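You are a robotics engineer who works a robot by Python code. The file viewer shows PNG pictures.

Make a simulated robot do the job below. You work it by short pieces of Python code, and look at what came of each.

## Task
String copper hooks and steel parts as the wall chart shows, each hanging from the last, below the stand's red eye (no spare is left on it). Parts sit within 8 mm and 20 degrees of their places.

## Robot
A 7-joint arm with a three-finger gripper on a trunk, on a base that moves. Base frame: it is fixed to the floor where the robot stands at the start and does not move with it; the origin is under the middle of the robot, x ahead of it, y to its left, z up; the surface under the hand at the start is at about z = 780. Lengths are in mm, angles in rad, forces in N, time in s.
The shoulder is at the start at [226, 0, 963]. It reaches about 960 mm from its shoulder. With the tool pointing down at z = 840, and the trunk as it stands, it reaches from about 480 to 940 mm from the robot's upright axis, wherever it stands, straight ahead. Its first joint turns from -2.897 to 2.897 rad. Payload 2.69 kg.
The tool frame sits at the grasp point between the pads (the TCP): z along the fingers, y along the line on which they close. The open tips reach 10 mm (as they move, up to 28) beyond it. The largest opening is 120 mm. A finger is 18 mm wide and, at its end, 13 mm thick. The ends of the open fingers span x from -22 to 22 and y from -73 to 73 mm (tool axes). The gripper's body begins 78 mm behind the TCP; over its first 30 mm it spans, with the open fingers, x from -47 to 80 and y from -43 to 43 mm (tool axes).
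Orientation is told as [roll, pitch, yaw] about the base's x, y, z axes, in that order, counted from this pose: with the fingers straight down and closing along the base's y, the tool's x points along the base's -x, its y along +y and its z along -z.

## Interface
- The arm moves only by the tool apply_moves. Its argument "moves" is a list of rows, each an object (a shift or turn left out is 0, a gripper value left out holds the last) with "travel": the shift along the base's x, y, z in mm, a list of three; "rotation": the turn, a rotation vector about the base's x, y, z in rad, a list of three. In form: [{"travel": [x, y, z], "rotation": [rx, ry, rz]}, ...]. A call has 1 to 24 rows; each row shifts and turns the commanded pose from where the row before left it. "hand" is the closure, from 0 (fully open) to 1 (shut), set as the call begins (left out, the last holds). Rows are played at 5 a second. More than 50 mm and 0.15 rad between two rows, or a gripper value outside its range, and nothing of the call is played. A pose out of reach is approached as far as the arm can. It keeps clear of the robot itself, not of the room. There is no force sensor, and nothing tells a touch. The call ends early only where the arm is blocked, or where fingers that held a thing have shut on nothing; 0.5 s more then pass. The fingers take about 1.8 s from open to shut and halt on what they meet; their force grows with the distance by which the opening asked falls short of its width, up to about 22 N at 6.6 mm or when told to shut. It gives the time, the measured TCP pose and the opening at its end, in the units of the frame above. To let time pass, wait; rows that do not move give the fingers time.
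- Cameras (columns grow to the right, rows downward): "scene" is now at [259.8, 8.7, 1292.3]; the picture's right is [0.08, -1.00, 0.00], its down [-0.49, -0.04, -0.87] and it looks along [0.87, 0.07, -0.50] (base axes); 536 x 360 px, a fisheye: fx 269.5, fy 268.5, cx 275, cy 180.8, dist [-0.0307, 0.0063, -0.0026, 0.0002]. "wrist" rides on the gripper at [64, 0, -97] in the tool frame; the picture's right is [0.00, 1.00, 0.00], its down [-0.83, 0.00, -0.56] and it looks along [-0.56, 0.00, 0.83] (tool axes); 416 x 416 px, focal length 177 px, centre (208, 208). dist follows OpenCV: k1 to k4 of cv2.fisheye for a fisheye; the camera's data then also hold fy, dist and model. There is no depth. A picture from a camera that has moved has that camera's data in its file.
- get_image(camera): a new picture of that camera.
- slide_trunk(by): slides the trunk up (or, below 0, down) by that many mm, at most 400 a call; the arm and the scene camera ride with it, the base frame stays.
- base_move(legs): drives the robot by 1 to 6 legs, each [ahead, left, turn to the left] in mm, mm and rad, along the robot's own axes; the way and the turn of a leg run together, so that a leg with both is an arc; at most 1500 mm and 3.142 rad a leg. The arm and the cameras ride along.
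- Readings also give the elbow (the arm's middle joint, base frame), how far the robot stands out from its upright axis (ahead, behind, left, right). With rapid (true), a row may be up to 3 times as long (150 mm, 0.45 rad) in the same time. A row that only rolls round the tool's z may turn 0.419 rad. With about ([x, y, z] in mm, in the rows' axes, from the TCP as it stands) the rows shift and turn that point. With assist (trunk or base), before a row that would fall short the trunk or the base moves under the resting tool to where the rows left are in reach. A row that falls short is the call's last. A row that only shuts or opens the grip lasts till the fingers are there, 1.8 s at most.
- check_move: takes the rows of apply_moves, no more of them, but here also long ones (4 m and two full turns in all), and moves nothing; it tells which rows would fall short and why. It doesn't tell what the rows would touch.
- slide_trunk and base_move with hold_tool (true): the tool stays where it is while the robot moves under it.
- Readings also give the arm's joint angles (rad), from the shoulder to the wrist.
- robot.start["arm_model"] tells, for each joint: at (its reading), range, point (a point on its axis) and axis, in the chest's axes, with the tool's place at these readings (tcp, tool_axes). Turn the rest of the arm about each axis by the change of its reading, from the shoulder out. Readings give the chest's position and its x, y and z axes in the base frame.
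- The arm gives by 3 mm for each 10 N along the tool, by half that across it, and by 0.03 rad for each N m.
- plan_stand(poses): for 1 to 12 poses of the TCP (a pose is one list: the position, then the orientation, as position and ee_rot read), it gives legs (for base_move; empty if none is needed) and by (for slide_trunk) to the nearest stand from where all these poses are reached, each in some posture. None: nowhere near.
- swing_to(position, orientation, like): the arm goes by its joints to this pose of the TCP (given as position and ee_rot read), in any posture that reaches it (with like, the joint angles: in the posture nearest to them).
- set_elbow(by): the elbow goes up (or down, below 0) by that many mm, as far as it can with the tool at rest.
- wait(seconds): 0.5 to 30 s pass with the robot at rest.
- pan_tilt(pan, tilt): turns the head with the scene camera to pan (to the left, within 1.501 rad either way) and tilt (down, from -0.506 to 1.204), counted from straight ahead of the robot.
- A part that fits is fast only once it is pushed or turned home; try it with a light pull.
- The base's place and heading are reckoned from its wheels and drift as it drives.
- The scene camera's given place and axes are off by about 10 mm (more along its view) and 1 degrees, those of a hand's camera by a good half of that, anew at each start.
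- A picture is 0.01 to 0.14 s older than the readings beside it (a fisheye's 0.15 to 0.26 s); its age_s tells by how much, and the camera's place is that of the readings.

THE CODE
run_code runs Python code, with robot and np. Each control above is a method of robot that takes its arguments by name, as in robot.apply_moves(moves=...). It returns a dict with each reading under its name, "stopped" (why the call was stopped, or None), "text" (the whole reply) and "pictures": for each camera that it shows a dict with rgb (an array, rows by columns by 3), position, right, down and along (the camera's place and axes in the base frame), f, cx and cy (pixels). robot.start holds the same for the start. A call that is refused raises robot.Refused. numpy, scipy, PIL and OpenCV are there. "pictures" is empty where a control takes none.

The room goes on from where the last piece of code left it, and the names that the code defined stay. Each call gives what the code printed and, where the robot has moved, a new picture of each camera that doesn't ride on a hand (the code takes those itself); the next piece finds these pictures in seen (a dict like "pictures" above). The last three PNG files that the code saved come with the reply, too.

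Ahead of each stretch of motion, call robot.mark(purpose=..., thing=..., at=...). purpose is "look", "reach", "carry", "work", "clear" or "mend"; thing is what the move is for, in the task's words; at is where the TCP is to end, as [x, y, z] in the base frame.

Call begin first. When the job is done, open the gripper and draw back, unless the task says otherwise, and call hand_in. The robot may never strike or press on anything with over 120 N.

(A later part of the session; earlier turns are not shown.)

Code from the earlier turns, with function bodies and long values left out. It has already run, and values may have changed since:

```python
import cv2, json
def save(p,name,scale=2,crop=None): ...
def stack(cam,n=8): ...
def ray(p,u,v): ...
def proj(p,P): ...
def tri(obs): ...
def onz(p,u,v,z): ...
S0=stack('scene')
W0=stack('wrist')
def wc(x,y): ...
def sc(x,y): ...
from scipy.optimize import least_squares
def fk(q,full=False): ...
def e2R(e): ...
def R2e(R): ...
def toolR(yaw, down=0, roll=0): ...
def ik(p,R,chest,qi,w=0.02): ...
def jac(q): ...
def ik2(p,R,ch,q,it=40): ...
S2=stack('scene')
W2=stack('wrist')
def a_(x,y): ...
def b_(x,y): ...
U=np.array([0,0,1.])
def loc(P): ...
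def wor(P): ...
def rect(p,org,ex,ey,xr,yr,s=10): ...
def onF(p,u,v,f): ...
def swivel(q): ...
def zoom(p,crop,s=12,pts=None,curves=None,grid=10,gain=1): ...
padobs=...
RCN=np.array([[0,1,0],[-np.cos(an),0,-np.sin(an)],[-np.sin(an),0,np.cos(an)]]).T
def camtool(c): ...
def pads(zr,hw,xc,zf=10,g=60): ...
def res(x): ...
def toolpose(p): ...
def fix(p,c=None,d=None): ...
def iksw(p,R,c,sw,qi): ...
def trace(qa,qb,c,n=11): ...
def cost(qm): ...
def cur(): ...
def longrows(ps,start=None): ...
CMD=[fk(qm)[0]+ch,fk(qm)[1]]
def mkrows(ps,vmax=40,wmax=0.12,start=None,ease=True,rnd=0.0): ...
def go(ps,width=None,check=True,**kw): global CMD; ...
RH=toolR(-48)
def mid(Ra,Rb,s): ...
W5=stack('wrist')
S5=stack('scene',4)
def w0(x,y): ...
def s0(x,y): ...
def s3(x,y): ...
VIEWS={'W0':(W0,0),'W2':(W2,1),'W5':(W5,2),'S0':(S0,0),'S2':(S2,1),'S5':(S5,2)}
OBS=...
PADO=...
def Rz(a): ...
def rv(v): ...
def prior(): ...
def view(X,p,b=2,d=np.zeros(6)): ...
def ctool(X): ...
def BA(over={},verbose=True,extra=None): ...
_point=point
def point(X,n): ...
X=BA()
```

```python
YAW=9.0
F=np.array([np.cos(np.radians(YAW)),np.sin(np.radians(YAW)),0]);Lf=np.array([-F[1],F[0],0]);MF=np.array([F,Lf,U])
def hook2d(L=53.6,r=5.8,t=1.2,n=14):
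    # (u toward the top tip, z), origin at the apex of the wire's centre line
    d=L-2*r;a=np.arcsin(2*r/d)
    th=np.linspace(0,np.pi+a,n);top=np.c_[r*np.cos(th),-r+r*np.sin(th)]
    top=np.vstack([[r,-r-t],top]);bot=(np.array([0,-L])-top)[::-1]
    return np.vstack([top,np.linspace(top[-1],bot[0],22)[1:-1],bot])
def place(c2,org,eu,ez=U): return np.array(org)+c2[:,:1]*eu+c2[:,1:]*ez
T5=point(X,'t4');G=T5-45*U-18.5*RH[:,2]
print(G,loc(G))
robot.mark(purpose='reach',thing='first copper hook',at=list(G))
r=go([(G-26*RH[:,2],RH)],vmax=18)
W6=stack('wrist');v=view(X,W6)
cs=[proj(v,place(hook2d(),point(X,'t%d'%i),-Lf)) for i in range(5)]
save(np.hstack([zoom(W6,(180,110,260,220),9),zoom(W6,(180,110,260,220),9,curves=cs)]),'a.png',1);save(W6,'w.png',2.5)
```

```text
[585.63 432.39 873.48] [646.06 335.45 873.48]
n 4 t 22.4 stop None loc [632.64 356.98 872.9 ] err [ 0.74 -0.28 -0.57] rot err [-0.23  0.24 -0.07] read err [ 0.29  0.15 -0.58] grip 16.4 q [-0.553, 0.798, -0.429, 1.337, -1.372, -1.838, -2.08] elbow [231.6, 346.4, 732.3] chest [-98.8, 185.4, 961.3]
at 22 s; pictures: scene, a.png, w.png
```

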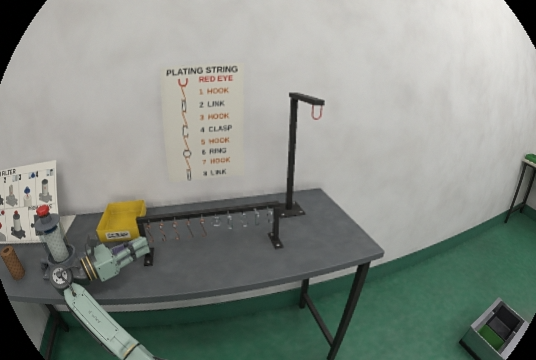

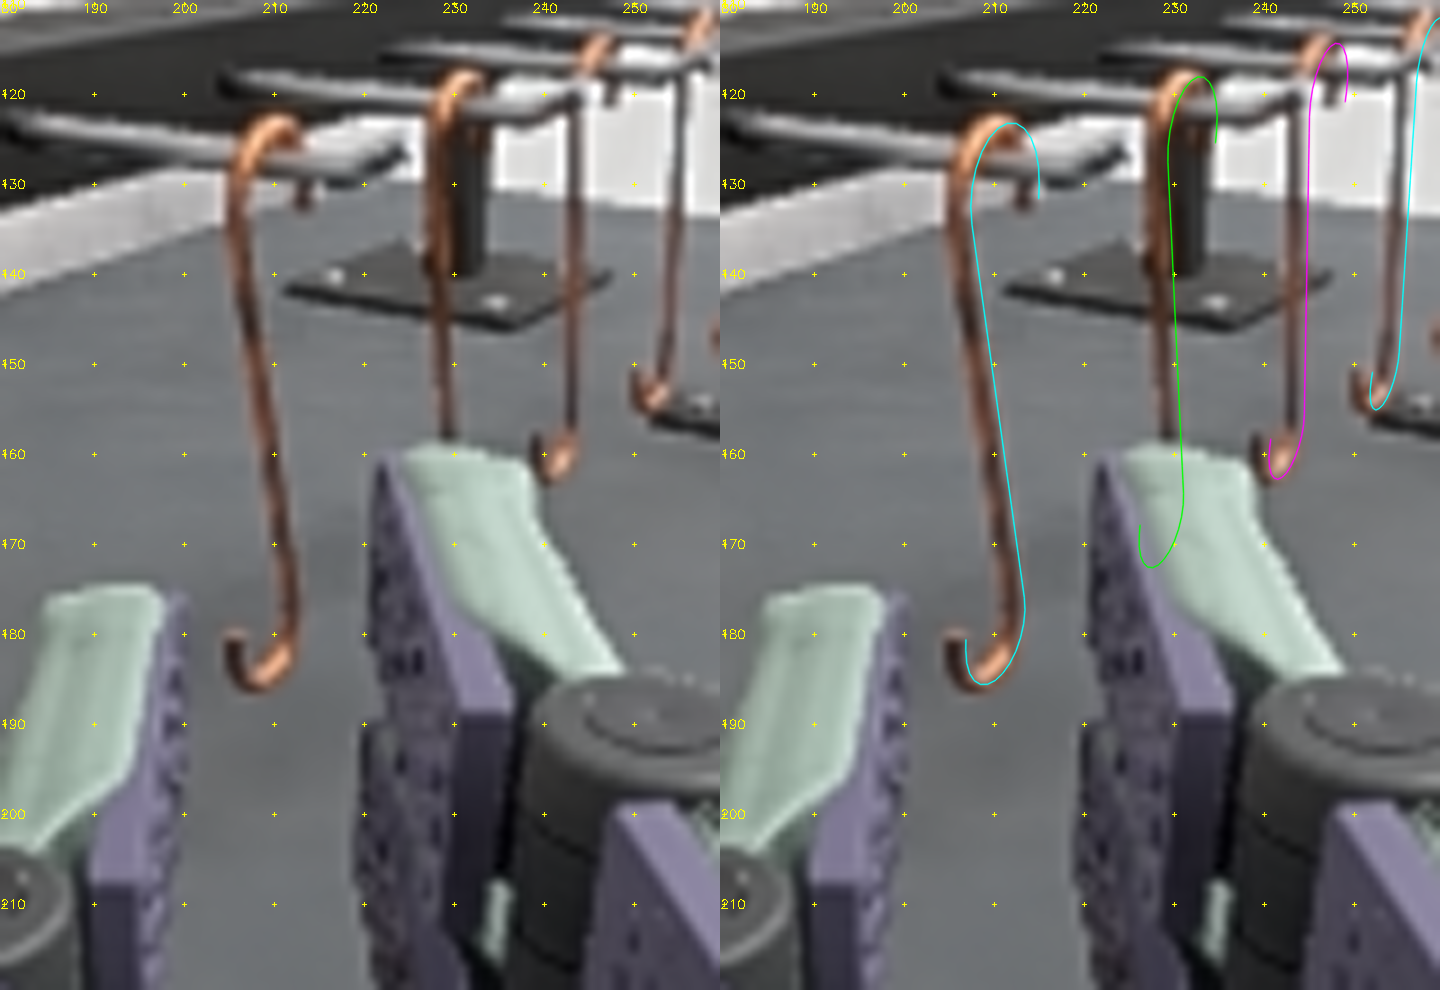

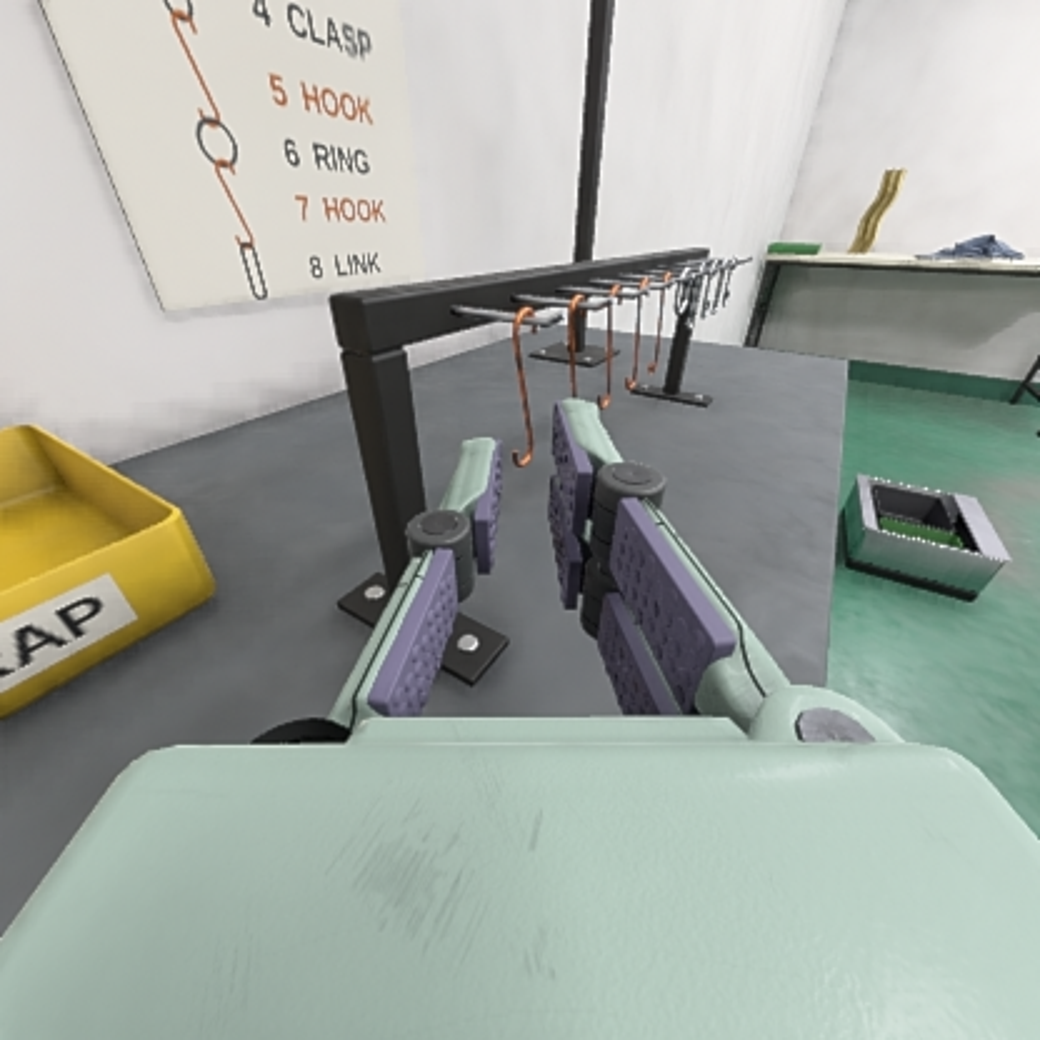

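```python
from scipy.ndimage import gaussian_filter,map_coordinates
from scipy.optimize import minimize
def copper(p,s=.7):
    a=p['rgb'].astype(float);return gaussian_filter(np.clip(a[...,0]-a[...,2],0,60),s)
def fitcurve(maps,fn,x0,step):
    x0=np.array(x0,float);step=np.array(step,float);z=np.zeros(len(x0))
    for m in maps:
        def c(z):
            uv=fn(x0+z*step);return -map_coordinates(m,[uv[:,1],uv[:,0]],order=1).mean()+.02*(z@z)
        z=minimize(c,z,method='Nelder-Mead',options=dict(initial_simplex=np.vstack([z,z+np.eye(len(z))*.7]),xatol=.01,fatol=1e-3)).x
    return x0+z*step
def hook_on_rack(W,i,show=True):
    v=view(X,W);t,Rt=toolpose(W);T=point(X,'t%d'%i)
    fn=lambda x:proj(v,place(hook2d(),T+Rt[:,1]*x[0]+Rt[:,2]*x[1]+U*x[2],-Lf))
    x=fitcurve([copper(W,2),copper(W,.7)],fn,[0,0,0],[1.5,1,.7])
    tt=Rt.T@(T+Rt[:,1]*x[0]+Rt[:,2]*x[1]+U*x[2]-t)
    print('shift',x,'apex in tool',tt)
    if show: save(np.hstack([zoom(W,(180,105,260,215),9),zoom(W,(180,105,260,215),9,curves=[fn(x)])]),'a.png',1)
    return tt
tt=hook_on_rack(W6,4,False)
r=go([(CMD[0]+RH@(tt-[45,0,18.5]),RH)],vmax=10)
W7=stack('wrist');tt=hook_on_rack(W7,4);save(W7,'w.png',2.5)
```

```text
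shift [-1.3   1.71 -0.38] apex in tool [45.14 -0.63 45.62]
n 4 t 23.7 stop None loc [647.23 333.86 873.38] err [ 0.03 -0.99 -0.24] rot err [-0.11  0.31 -0.12] read err [-0.42 -1.02  0.38] grip 16.4 q [-0.511, 0.791, -0.419, 1.346, -1.358, -1.792, -2.08] elbow [235.6, 334.7, 728.6] chest [-98.8, 185.4, 961.3]
shift [-0.8   2.56 -0.06] apex in tool [45.05 -0.47 19.03]
at 24 s; pictures: scene, a.png, w.png
```

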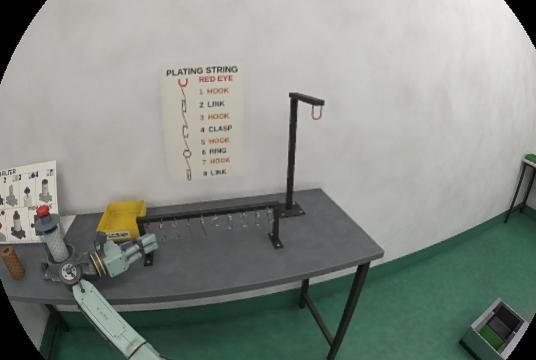

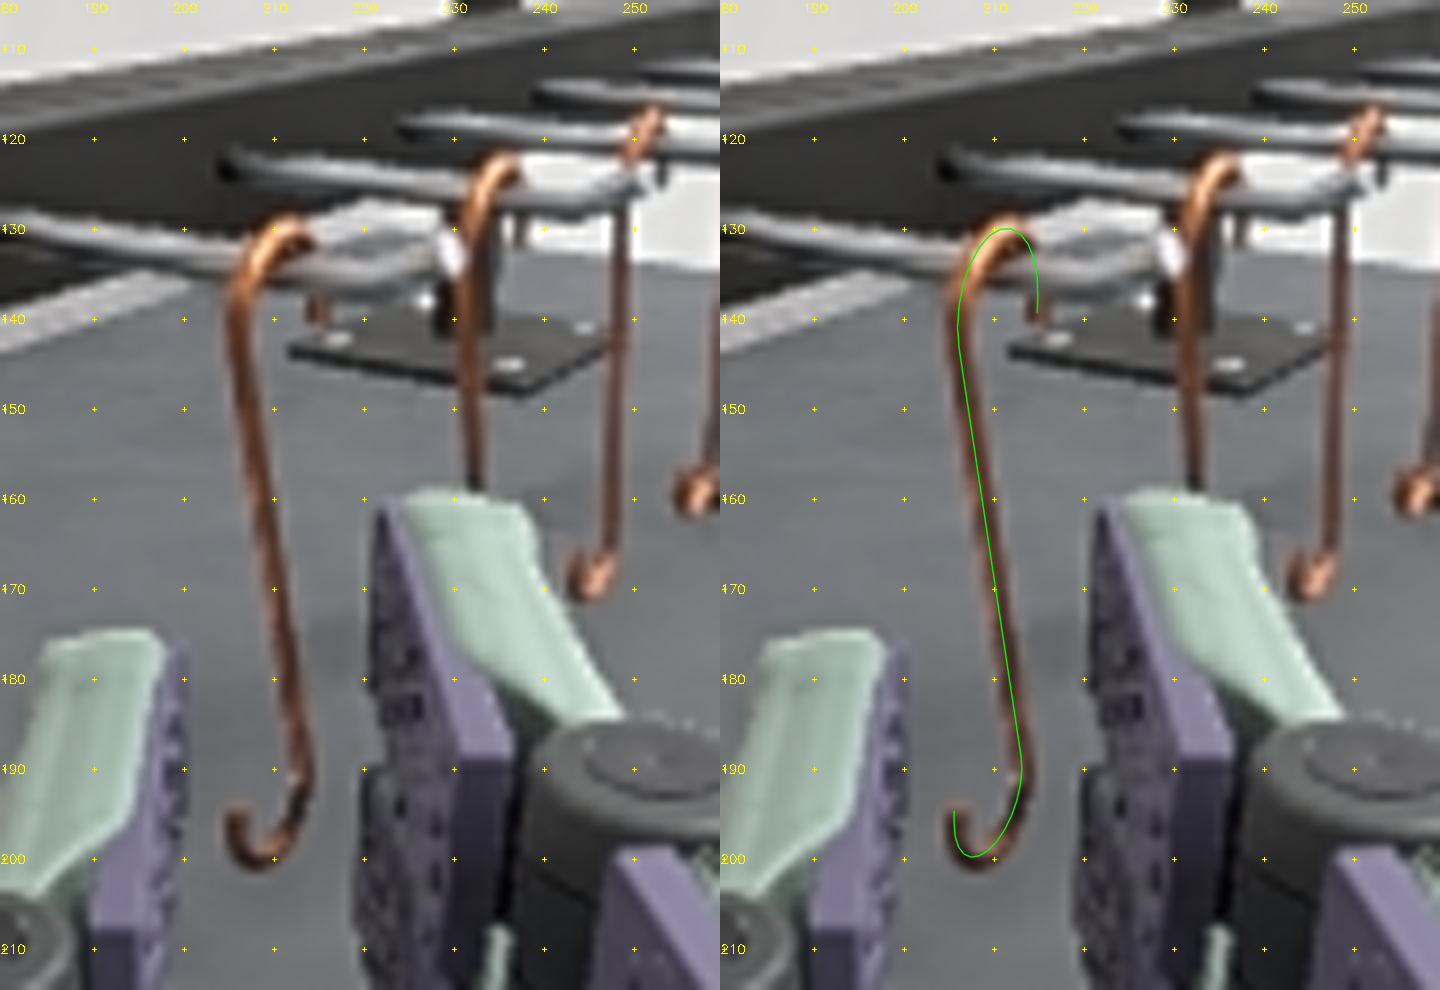

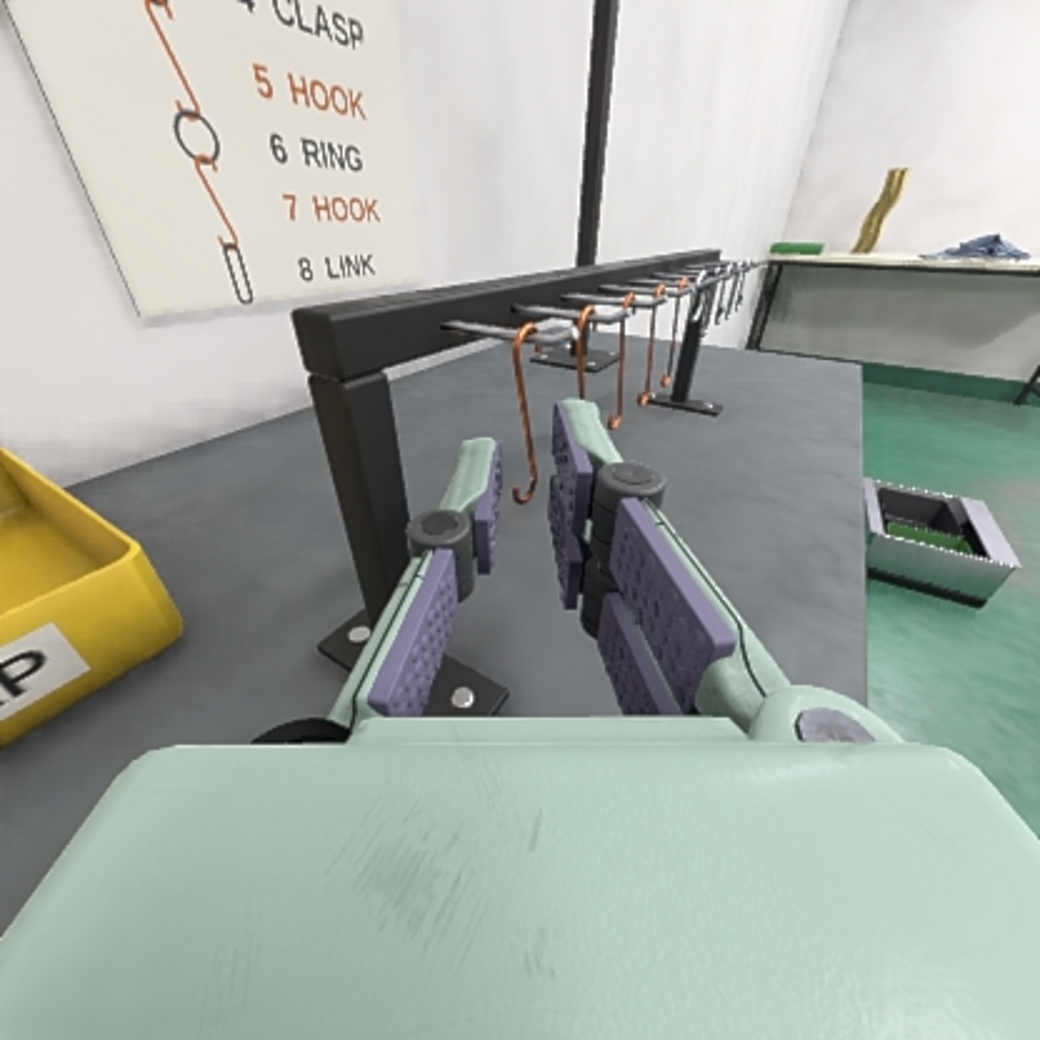

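```python
def grip(width):
    r=robot.apply_moves(moves=[dict(travel=[0,0,0],rotation=[0,0,0])],hand=float(1-width/120));print('t',r['t'],'stop',r['stopped'],'grip',r['grip_width'],'err',loc(cur()[0]-CMD[0]));return r
G5=CMD[0].copy()
grip(0)
W8=stack('wrist');S8=stack('scene',4);save(np.hstack([zoom(W8,(180,105,260,215),9),zoom(S8,(115,205,175,260),18,gain=1.5)]),'a.png',1)
```

```text
t 24.4 stop None grip 2.0 err [ 0.01 -1.09 -0.24]
at 24 s; pictures: scene, a.png
```

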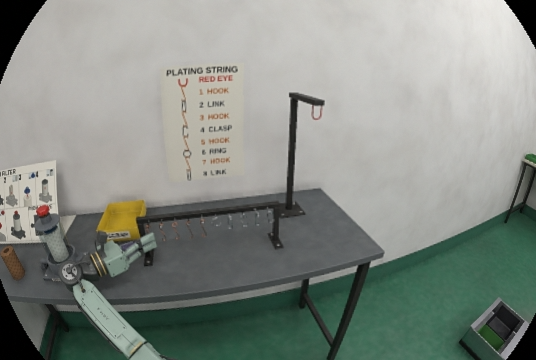

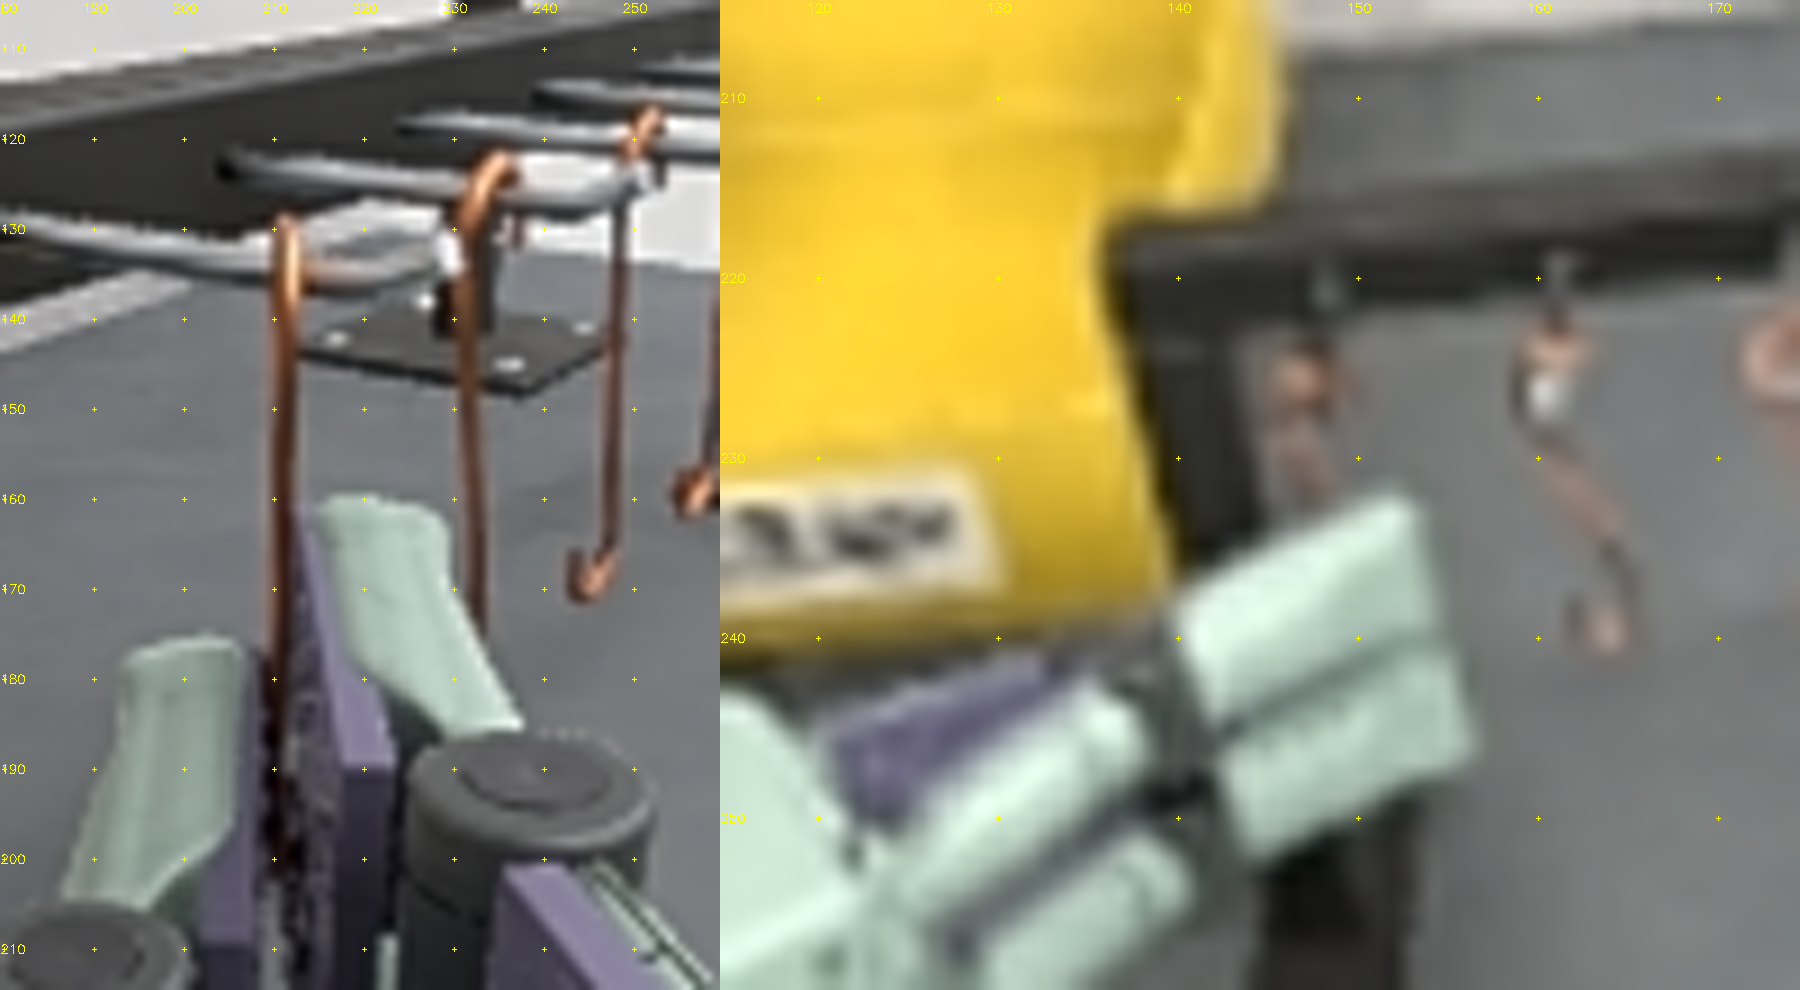

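```python
RF=toolR(9);EYE=X['EYE'].copy()
robot.mark(purpose='carry',thing='first copper hook to the red eye',at=list(EYE-41*U-18.5*F))
p=CMD[0].copy()
r=go([(p+13*U-3*RH[:,2],RH),(p+15*U-3*RH[:,2]-40*F,RH),(wor([575,200,970]),toolR(-25)),(wor([595,-70,1112]),toolR(5))],vmax=[7,20,42,42],rnd=.25)
W9=stack('wrist');S9=stack('scene',4);save(W9,'w.png',2.5)
```

```text
n 17 t 28.4 stop None loc [ 595.15  -70.71 1112.52] err [ 0.15 -0.71  0.52] rot err [-0.3  -0.16 -0.17] read err [ 0.4  0.1 -0.5] grip 2.0 q [0.883, 0.976, -0.456, 2.053, 0.693, -1.206, -2.958] elbow [214.8, -47.0, 789.0] chest [-98.8, 185.4, 961.3]
at 28 s; pictures: scene, w.png
```

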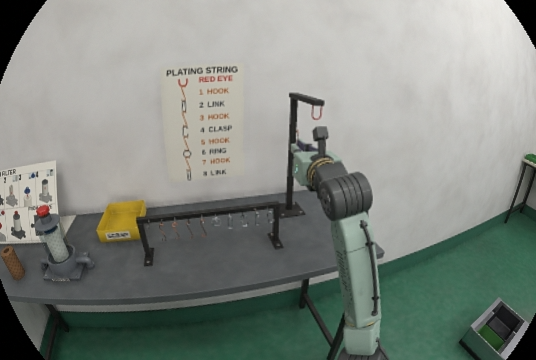

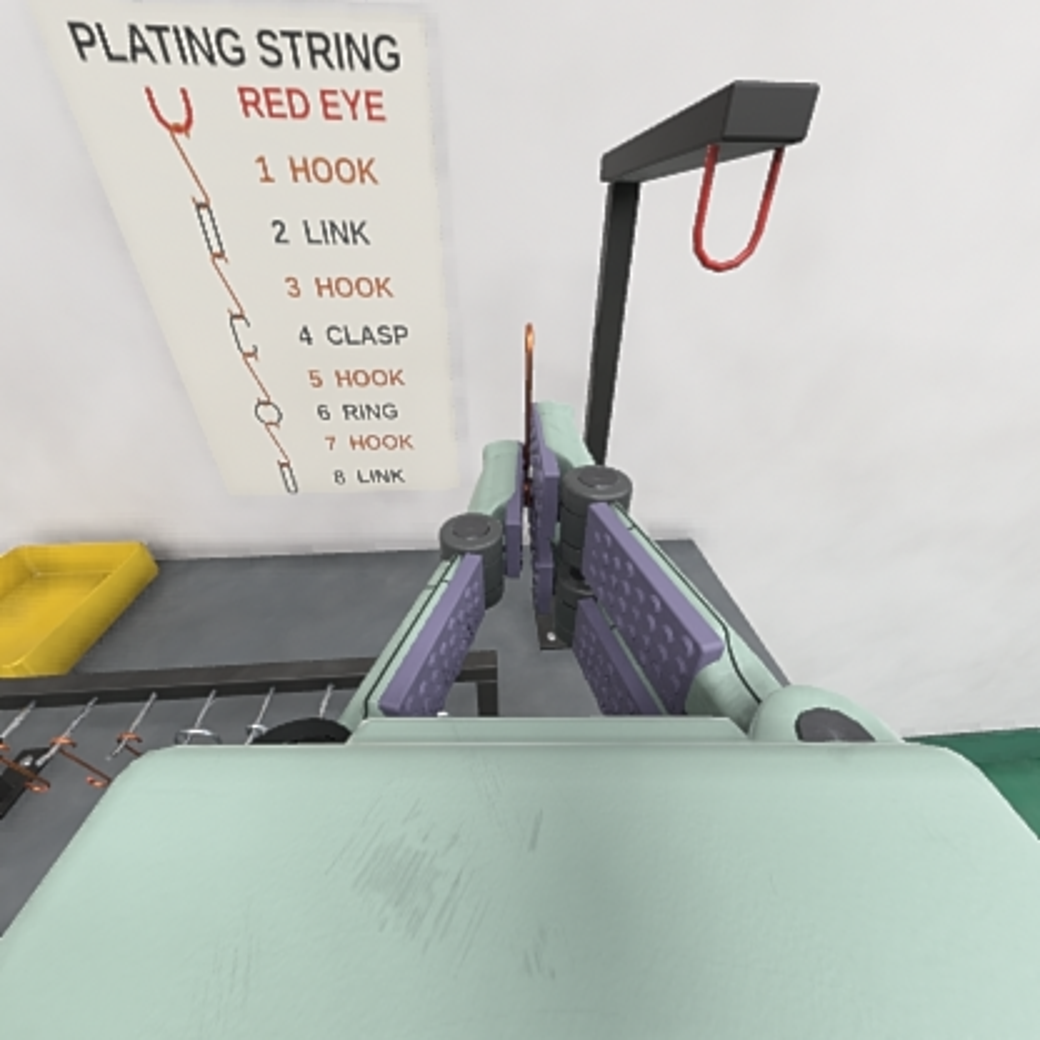

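```python
print(proj(view(X,W9),[EYE]),(719/2.5-.5,267/2.5-.5))
E,e=tri([(view(X,W9),719/2.5-.5,267/2.5-.5),(view(X,S5),315.8,118.6),(view(X,S2,1),270.5,103.1)]);print(loc(E),e)
r=go([(E+(19-45)*U-(18.5+30)*F,RF)],vmax=25)
W10=stack('wrist');S10=stack('scene',4)
save(zoom(W9,(230,25,335,115),10),'a.png',1);save(zoom(W10,(170,25,260,150),8),'b.png',1)
```

```text
[[283.8  109.04]] (287.1, 106.3)
[ 692.11 -157.15 1165.18] [np.float64(1.8030770600903678), np.float64(1.6331121383697063), np.float64(1.4482325862348555)]
n 6 t 30.1 stop None loc [ 642.26 -158.33 1139.66] err [-1.35 -1.19  0.48] rot err [-0.18  0.14  0.2 ] read err [-1.76  0.21 -1.88] grip 2.0 q [1.192, 1.337, -0.822, 1.651, 1.155, -0.754, -3.014] elbow [159.5, -135.3, 900.4] chest [-98.8, 185.4, 960.8]
at 30 s; pictures: scene, a.png, b.png
```

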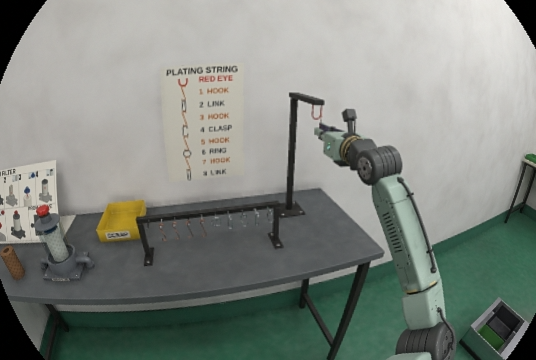

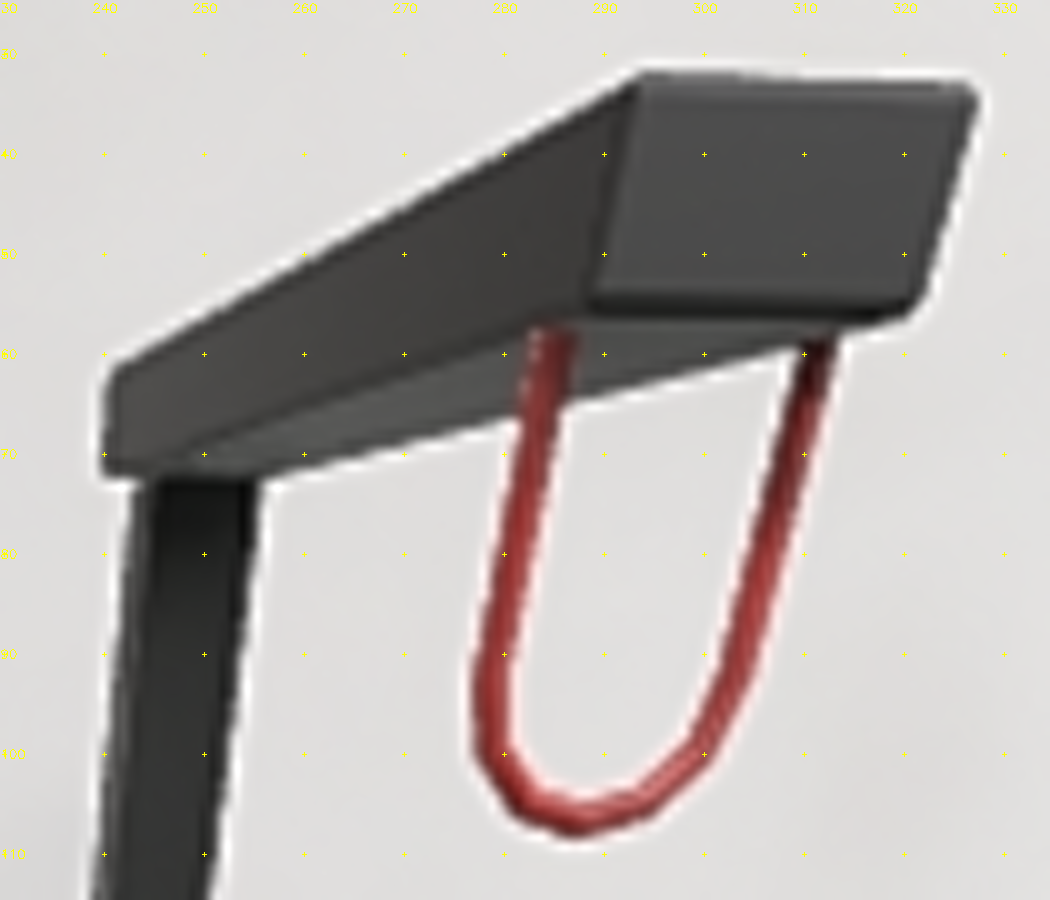

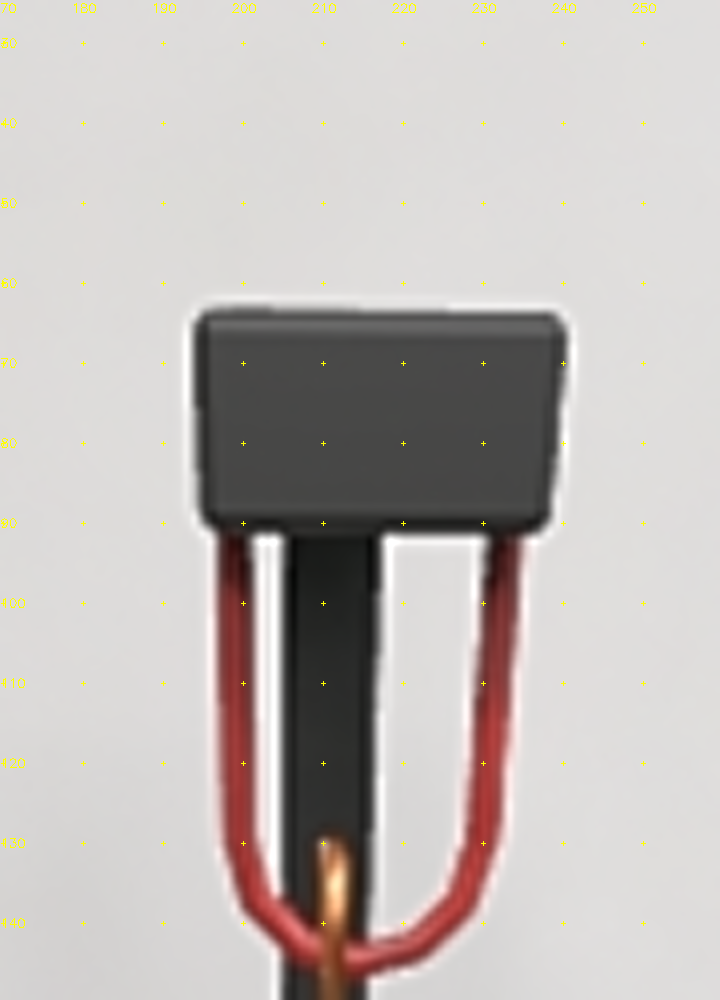

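```python
def dens(c,st=.8):
    d=np.r_[0,np.cumsum(np.linalg.norm(np.diff(c,axis=0),axis=1))];t=np.linspace(0,d[-1],int(d[-1]/st)+1);return np.c_[np.interp(t,d,c[:,0]),np.interp(t,d,c[:,1])]
def sub(c,n=5): return np.vstack([np.linspace(a,b,n,endpoint=False) for a,b in zip(c[:-1],c[1:])]+[c[-1:]])
def eye2d(r,h=34):
    th=np.linspace(np.pi,2*np.pi,7);return sub(np.vstack([[-r,h],[-r,(h+r)/2],np.c_[r*np.cos(th),r+r*np.sin(th)],[r,(h+r)/2],[r,h]]))
def red(p,s):
    a=p['rgb'].astype(float);return gaussian_filter(np.clip(a[...,0]-a[...,1]-2*np.clip(a[...,1]-a[...,2],0,None),0,80),s)
def multifit(ms,fn,x0,step,reg=.01):
    x0=np.array(x0,float);step=np.array(step,float);z=np.zeros(len(x0))
    for maps in ms:
        def c(z): return -np.mean([map_coordinates(m,[uv[:,1],uv[:,0]],order=1).mean() for m,uv in zip(maps,fn(x0+z*step))])+reg*(z@z)
        for k in range(2): z=minimize(c,z,method='Nelder-Mead',options=dict(initial_simplex=np.vstack([z,z+np.eye(len(z))*.7]),xatol=.01,fatol=1e-3,maxiter=2000)).x
    return x0+z*step
vs=[view(X,W9),view(X,W10)]
fn=lambda x:[proj(v,place(eye2d(x[3]),wor(x[:3]),Rz(x[4])@Lf)) for v in vs]
x=multifit([[red(W9,s),red(W10,s)] for s in(3,1.5)],fn,list(loc(E))+[12,0],[3,2,2,1,.05]);print(x,[u[25] for u in fn(x)])
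e9,e10=[tuple(u[25]) for u in fn(x)]
VIEWS.update(W6=(W6,2),W7=(W7,2),W9=(W9,2),W10=(W10,2))
OBS['W9']={'EYE':e9,'AFR':(327.9,32.9),'ABL':(240.3,61.3)};OBS['W10']={'EYE':e10,'AFR':(240.9,63.5)}
save(zoom(W9,(0,235,240,320),6,gain=1.5,pts=proj(vs[0],[point(X,n) for n in('SFL','BTR','FTR','t0','t1','b1','b2','r0','r-1')])),'a.png',1)
save(zoom(W7,(115,85,315,290),5,gain=1.3,pts=proj(view(X,W7),[point(X,n) for n in('SFL','SBL','SFR','BTL','FTL','FTR','RRF','RRB','RLF','RLB','t0','b0')])),'b.png',1)
save(zoom(S10,(295,95,355,150),14),'c.png',1)
```

```text
[ 697.77 -161.89 1166.12   13.15    0.03] [array([287.74, 106.38]), array([214.24, 144.35])]
at 30 s; pictures: a.png, b.png, c.png
```

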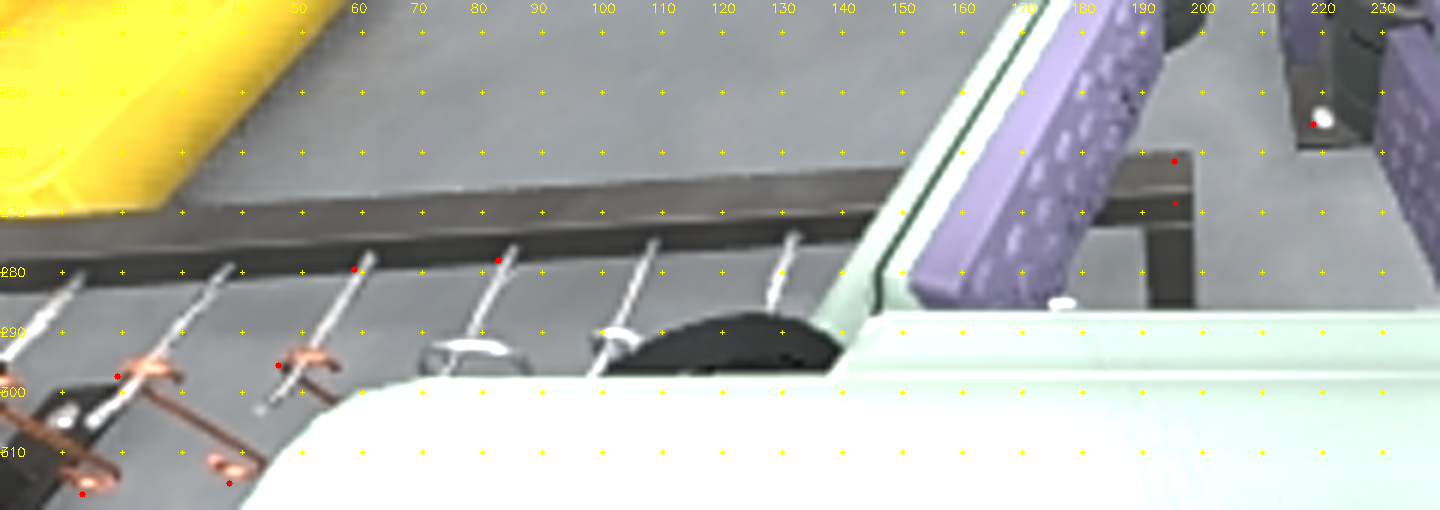

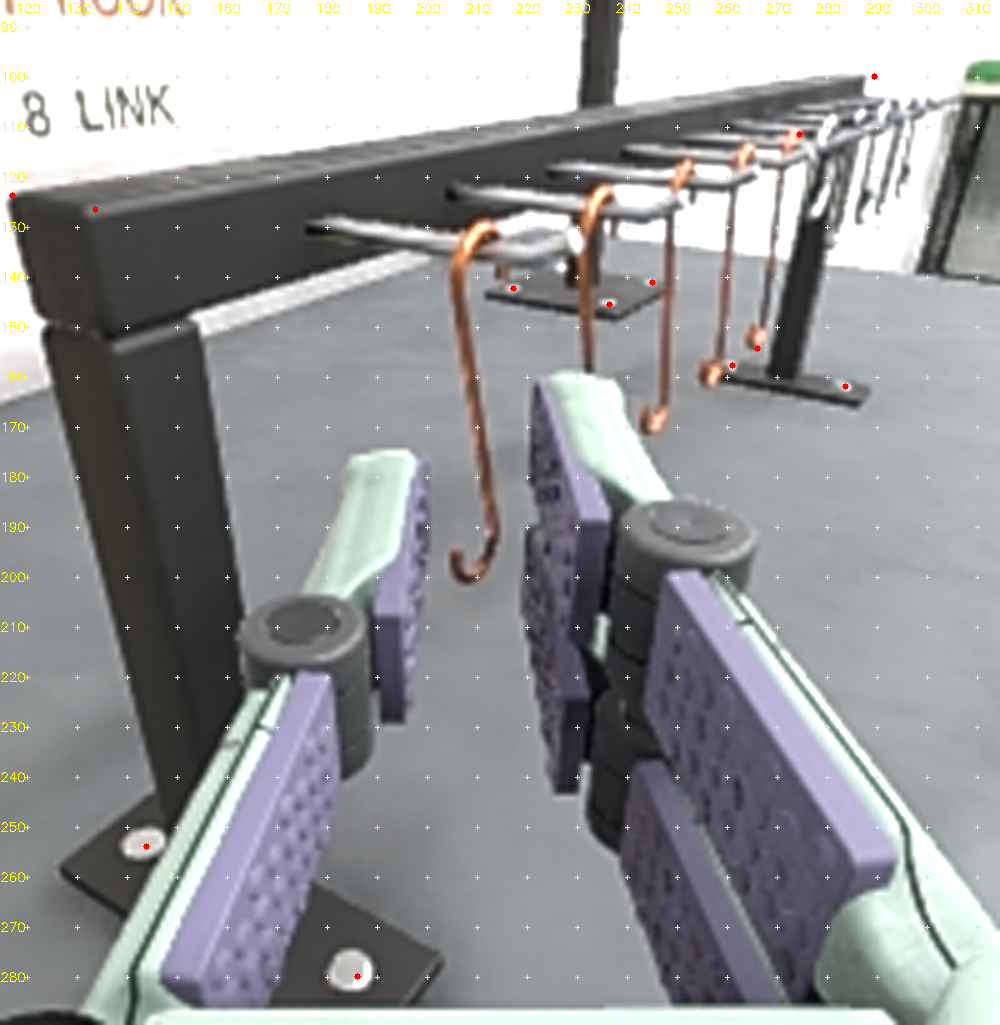

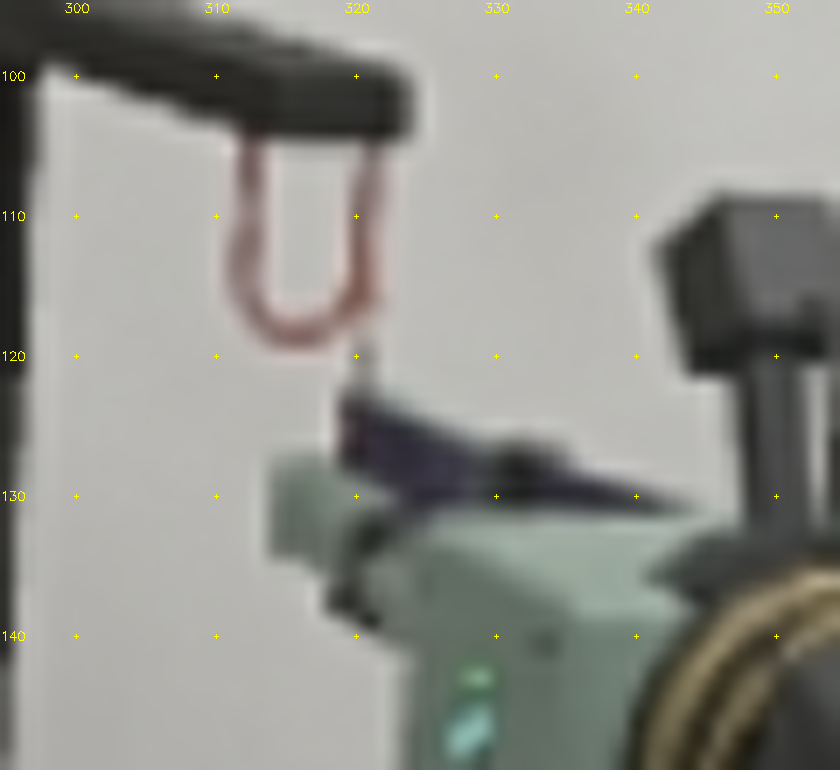

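```python
OBS['W9'].update({'SFL':(220.2,254.2),'BTR':(198.2,259.7),'FTR':(198.4,266.3),'t0':(50.3,294),'t1':(23.7,295.9),'b1':(39.5,313.4),'b2':(15,315.3),'r0':(61.3,277.3),'r-1':(85.4,276),'r-2':(108.8,274.8),'r-3':(132,273.7),'r1':(37.6,279),'r2':(13,280.7),'k0':(43,303),'k1':(15.3,304.8),'RLB':(10.5,304)})
OBS['W7']={'t4':(211.3,130),'b4':(207.8,200.2),'u4':(214.8,139.2),'v4':(205.8,195.2),'t3':(234.7,122.6),'b2':(244.8,170.7),'b1':(256.3,161.3),'SBL':(217,142.1),'SFL':(236.2,144.9),'SFR':(244.4,140.9),'r4':(177,130),'r3':(205,122.8),'RLB':(143.3,253.2),'RLF':(184.5,278.6),'RRF':(283.5,161.6),'BTL':(116,123.6),'FTL':(132,126.6),'FTR':(287.8,100)}
OBS['W6']={'t4':(210.3,123.4),'b4':(208,185.5),'u4':(213.3,131.8),'v4':(205.7,180.5),'t3':(231,118.2),'b2':(240.7,162.5),'b1':(251.3,155),'SBL':(216.7,140.1),'SFL':(234.7,143),'r3':(204.7,118.7)}
_prior=prior
def prior():
    P=_prior()
    for k in VIEWS: P['d'+k]=([0]*6,[.6,.6,.6,.003,.003,.003])
    return P
X=BA()
for k in VIEWS: print(k,X['d'+k][:3],np.degrees(X['d'+k][3:]))
print(loc(X['EYE']),loc(X['org']))
```

```text
cost 144.63461368111496 {'W0': 0.44, 'W2': 0.2, 'W5': 0.26, 'S0': 0.21, 'S2': 0.25, 'S5': 0.25, 'W6': 0.24, 'W7': 0.38, 'W9': 0.48, 'W10': 0.11, 'pad0': 0.28, 'pad1': 0.36}
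ct [3.823, -3.71, -10.692] +- [0.266, 0.238, 0.578]
cr [-0.001, 0.01, -0.002] +- [0.002, 0.002, 0.001]
f [177.233] +- [0.258]
st [-1.495, 2.947, -22.299] +- [1.718, 1.748, 1.837]
sr [0.023, 0.019, -0.024] +- [0.003, 0.003, 0.002]
sf [0.999] +- [0.002]
b0 [2.158, -0.332, 0.003] +- [1.067, 2.375, 0.003]
b1 [-1.058, -2.786, 0.0] +- [0.904, 1.916, 0.003]
org [623.788, 267.54, 918.106] +- [0.561, 0.478, 0.397]
yaw [0.158] +- [0.002]
s [38.013] +- [0.064]
Lh [54.094] +- [0.182]
r [5.785] +- [0.145]
tip [1.171] +- [0.176]
fb [29.568] +- [0.165]
zt [4.48] +- [0.146]
bd [15.124] +- [0.28]
bl [209.033] +- [0.324]
pk [-13.888, 0.241] +- [0.229, 0.172]
zr [-2.697] +- [0.136]
zs [786.993] +- [0.673]
sl [201.447] +- [0.365]
sd [29.705] +- [0.239]
sorg [882.14, -25.181] +- [1.21, 0.967]
syaw [0.157] +- [0.007]
sh [36.045] +- [0.234]
EYE [714.738, -50.776, 1165.716] +- [1.656, 0.608, 0.608]
ABL [887.606, -6.95, 1220.929] +- [3.725, 0.822, 0.812]
AFR [706.65, -67.834, 1221.156] +- [1.608, 0.636, 0.581]
pl [46.723] +- [0.31]
hw [8.714] +- [0.088]
xc [12.938] +- [0.109]
zf [9.855, 27.264] +- [0.427, 0.495]
tilt [-0.025, -0.038] +- [0.005, 0.004]
gap [0.865] +- [0.123]
W0 [0.01 0.01 0.22] [ 0.06 -0.09 -0.01]
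W2 [-0.02 -0.02  0.2 ] [ 0.1  -0.03  0.  ]
W5 [ 0.35  0.16 -0.27] [ 0.02 -0.14  0.13]
S0 [-0.01 -0.01 -0.09] [-0.04  0.03  0.02]
S2 [0.02 0.01 0.06] [ 0.01 -0.06  0.01]
S5 [-0.06  0.01  0.05] [-0.02 -0.   -0.03]
W6 [-0.07 -0.29  0.39] [ 0.03  0.1  -0.07]
W7 [-0.13  0.13 -0.23] [ 0.01 -0.04 -0.  ]
W9 [-0.28 -0.04 -0.05] [0.09 0.04 0.03]
W10 [ 0.2   0.04 -0.29] [-0.02  0.05 -0.  ]
[ 698.   -161.96 1165.72] [657.96 166.66 918.11]
at 30 s; pictures: none, as the robot has not moved
```

```python
EYE=X['EYE'].copy()
t,Rt=toolpose(W7);print('apex in tool',Rt.T@(point(X,'t4')-t-X['dW7'][:3]))
AP=np.array([45,0,19.])
def to_point(pt_tool,target,R=None):
    # commanded position that brings a point fixed on the tool to target (same orientation)
    t,Rt=cur();return CMD[0]+np.array(target)-(t+Rt@pt_tool)
a=to_point(AP,EYE+15.5*U)
r=go([(a-16*F,RF),(a,RF)],vmax=9)
W11=stack('wrist');S11=stack('scene')
v=view(X,W11);t,Rt=toolpose(W11)
fn=lambda x:[proj(v,place(eye2d(13.15),wor(x[:3]),Lf))]
x=multifit([[red(W11,s)] for s in(3,1.5)],fn,loc(EYE),[3,2,2]);print(x,'eye in tool',Rt.T@(wor(x)-t))
hk=place(hook2d(54),t+Rt@AP,Rt[:,2],Rt[:,0]);vS=view(X,S11)
save(np.hstack([zoom(W11,(175,100,245,180),10,curves=[fn(x)[0],proj(v,hk)]),zoom(S11,(300,100,335,140),20),zoom(S11,(300,100,335,140),20,curves=[proj(vS,place(eye2d(13.15),EYE,Lf)),proj(vS,hk)])]),'a.png',1)
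```

```text
apex in tool [44.98 -0.49 18.64]
n 6 t 31.6 stop None loc [ 679.45 -161.45 1136.04] err [-0.78 -0.46  0.25] rot err [-0.22  0.04  0.24] read err [ 0.18 -0.54 -1.49] grip 2.0 q [1.161, 1.419, -0.918, 1.532, 1.197, -0.644, -3.016] elbow [170.1, -131.7, 927.6] chest [-99.9, 185.9, 961.5]
[ 698.35 -160.82 1165.52] eye in tool [29.5  -0.43 18.88]
at 32 s; pictures: scene
```

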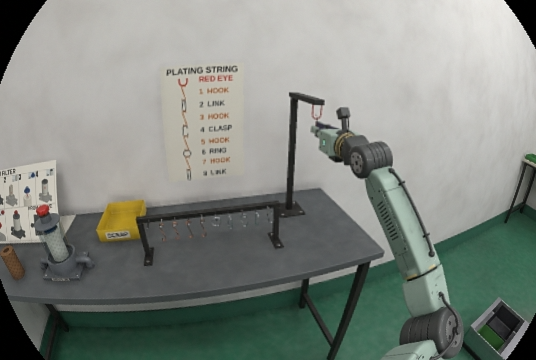

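View /workdir/runs/start0/a.png

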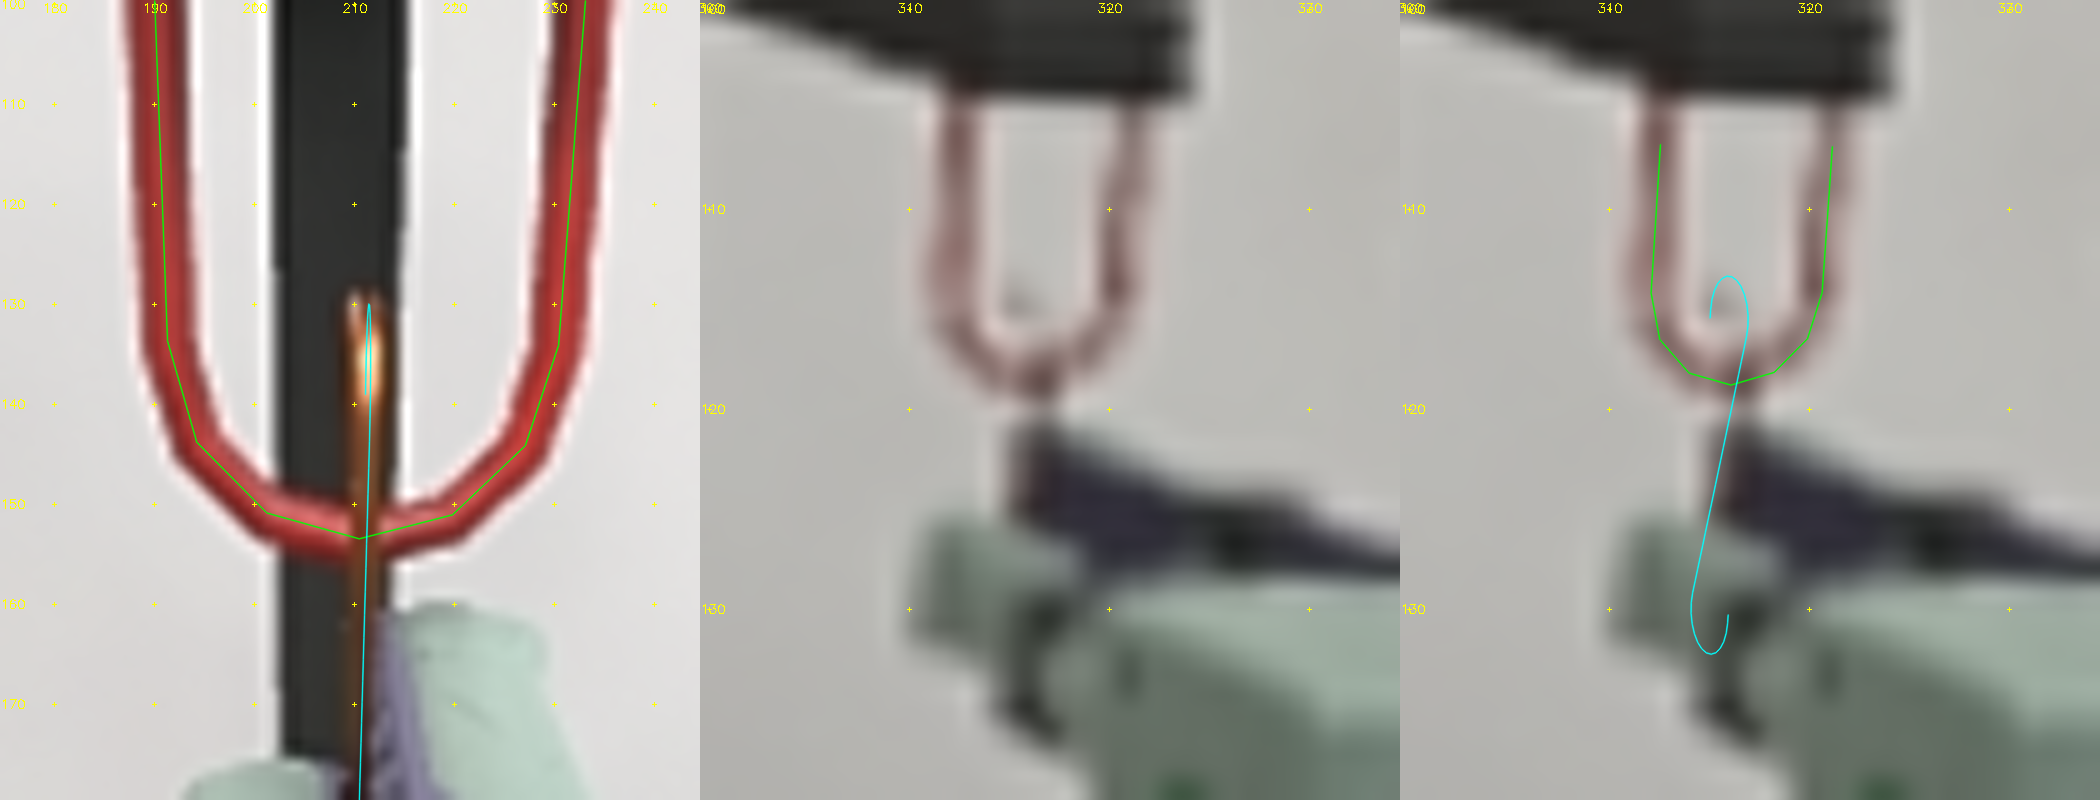

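```python
r=go([(CMD[0]-12*U+.4*Lf,RF)],vmax=6)
W12=stack('wrist',4)
robot.mark(purpose='clear',thing='first copper hook',at=list(CMD[0]-40*F))
grip(20)
W13=stack('wrist');S13=stack('scene',4)
save(np.hstack([zoom(W12,(175,100,245,210),9),zoom(W13,(175,100,245,210),9)]),'a.png',1)
```

```text
n 4 t 32.7 stop None loc [ 679.37 -161.67 1123.57] err [-0.85 -1.09 -0.21] rot err [-0.22  0.02  0.1 ] read err [-1.65 -0.96 -0.09] grip 2.0 q [1.227, 1.484, -1.044, 1.552, 1.232, -0.536, -2.944] elbow [154.1, -139.0, 947.9] chest [-99.9, 186.0, 961.9]
t 33.5 stop None grip 19.9 err [-0.05 -1.12 -0.6 ]
at 34 s; pictures: scene, a.png
```

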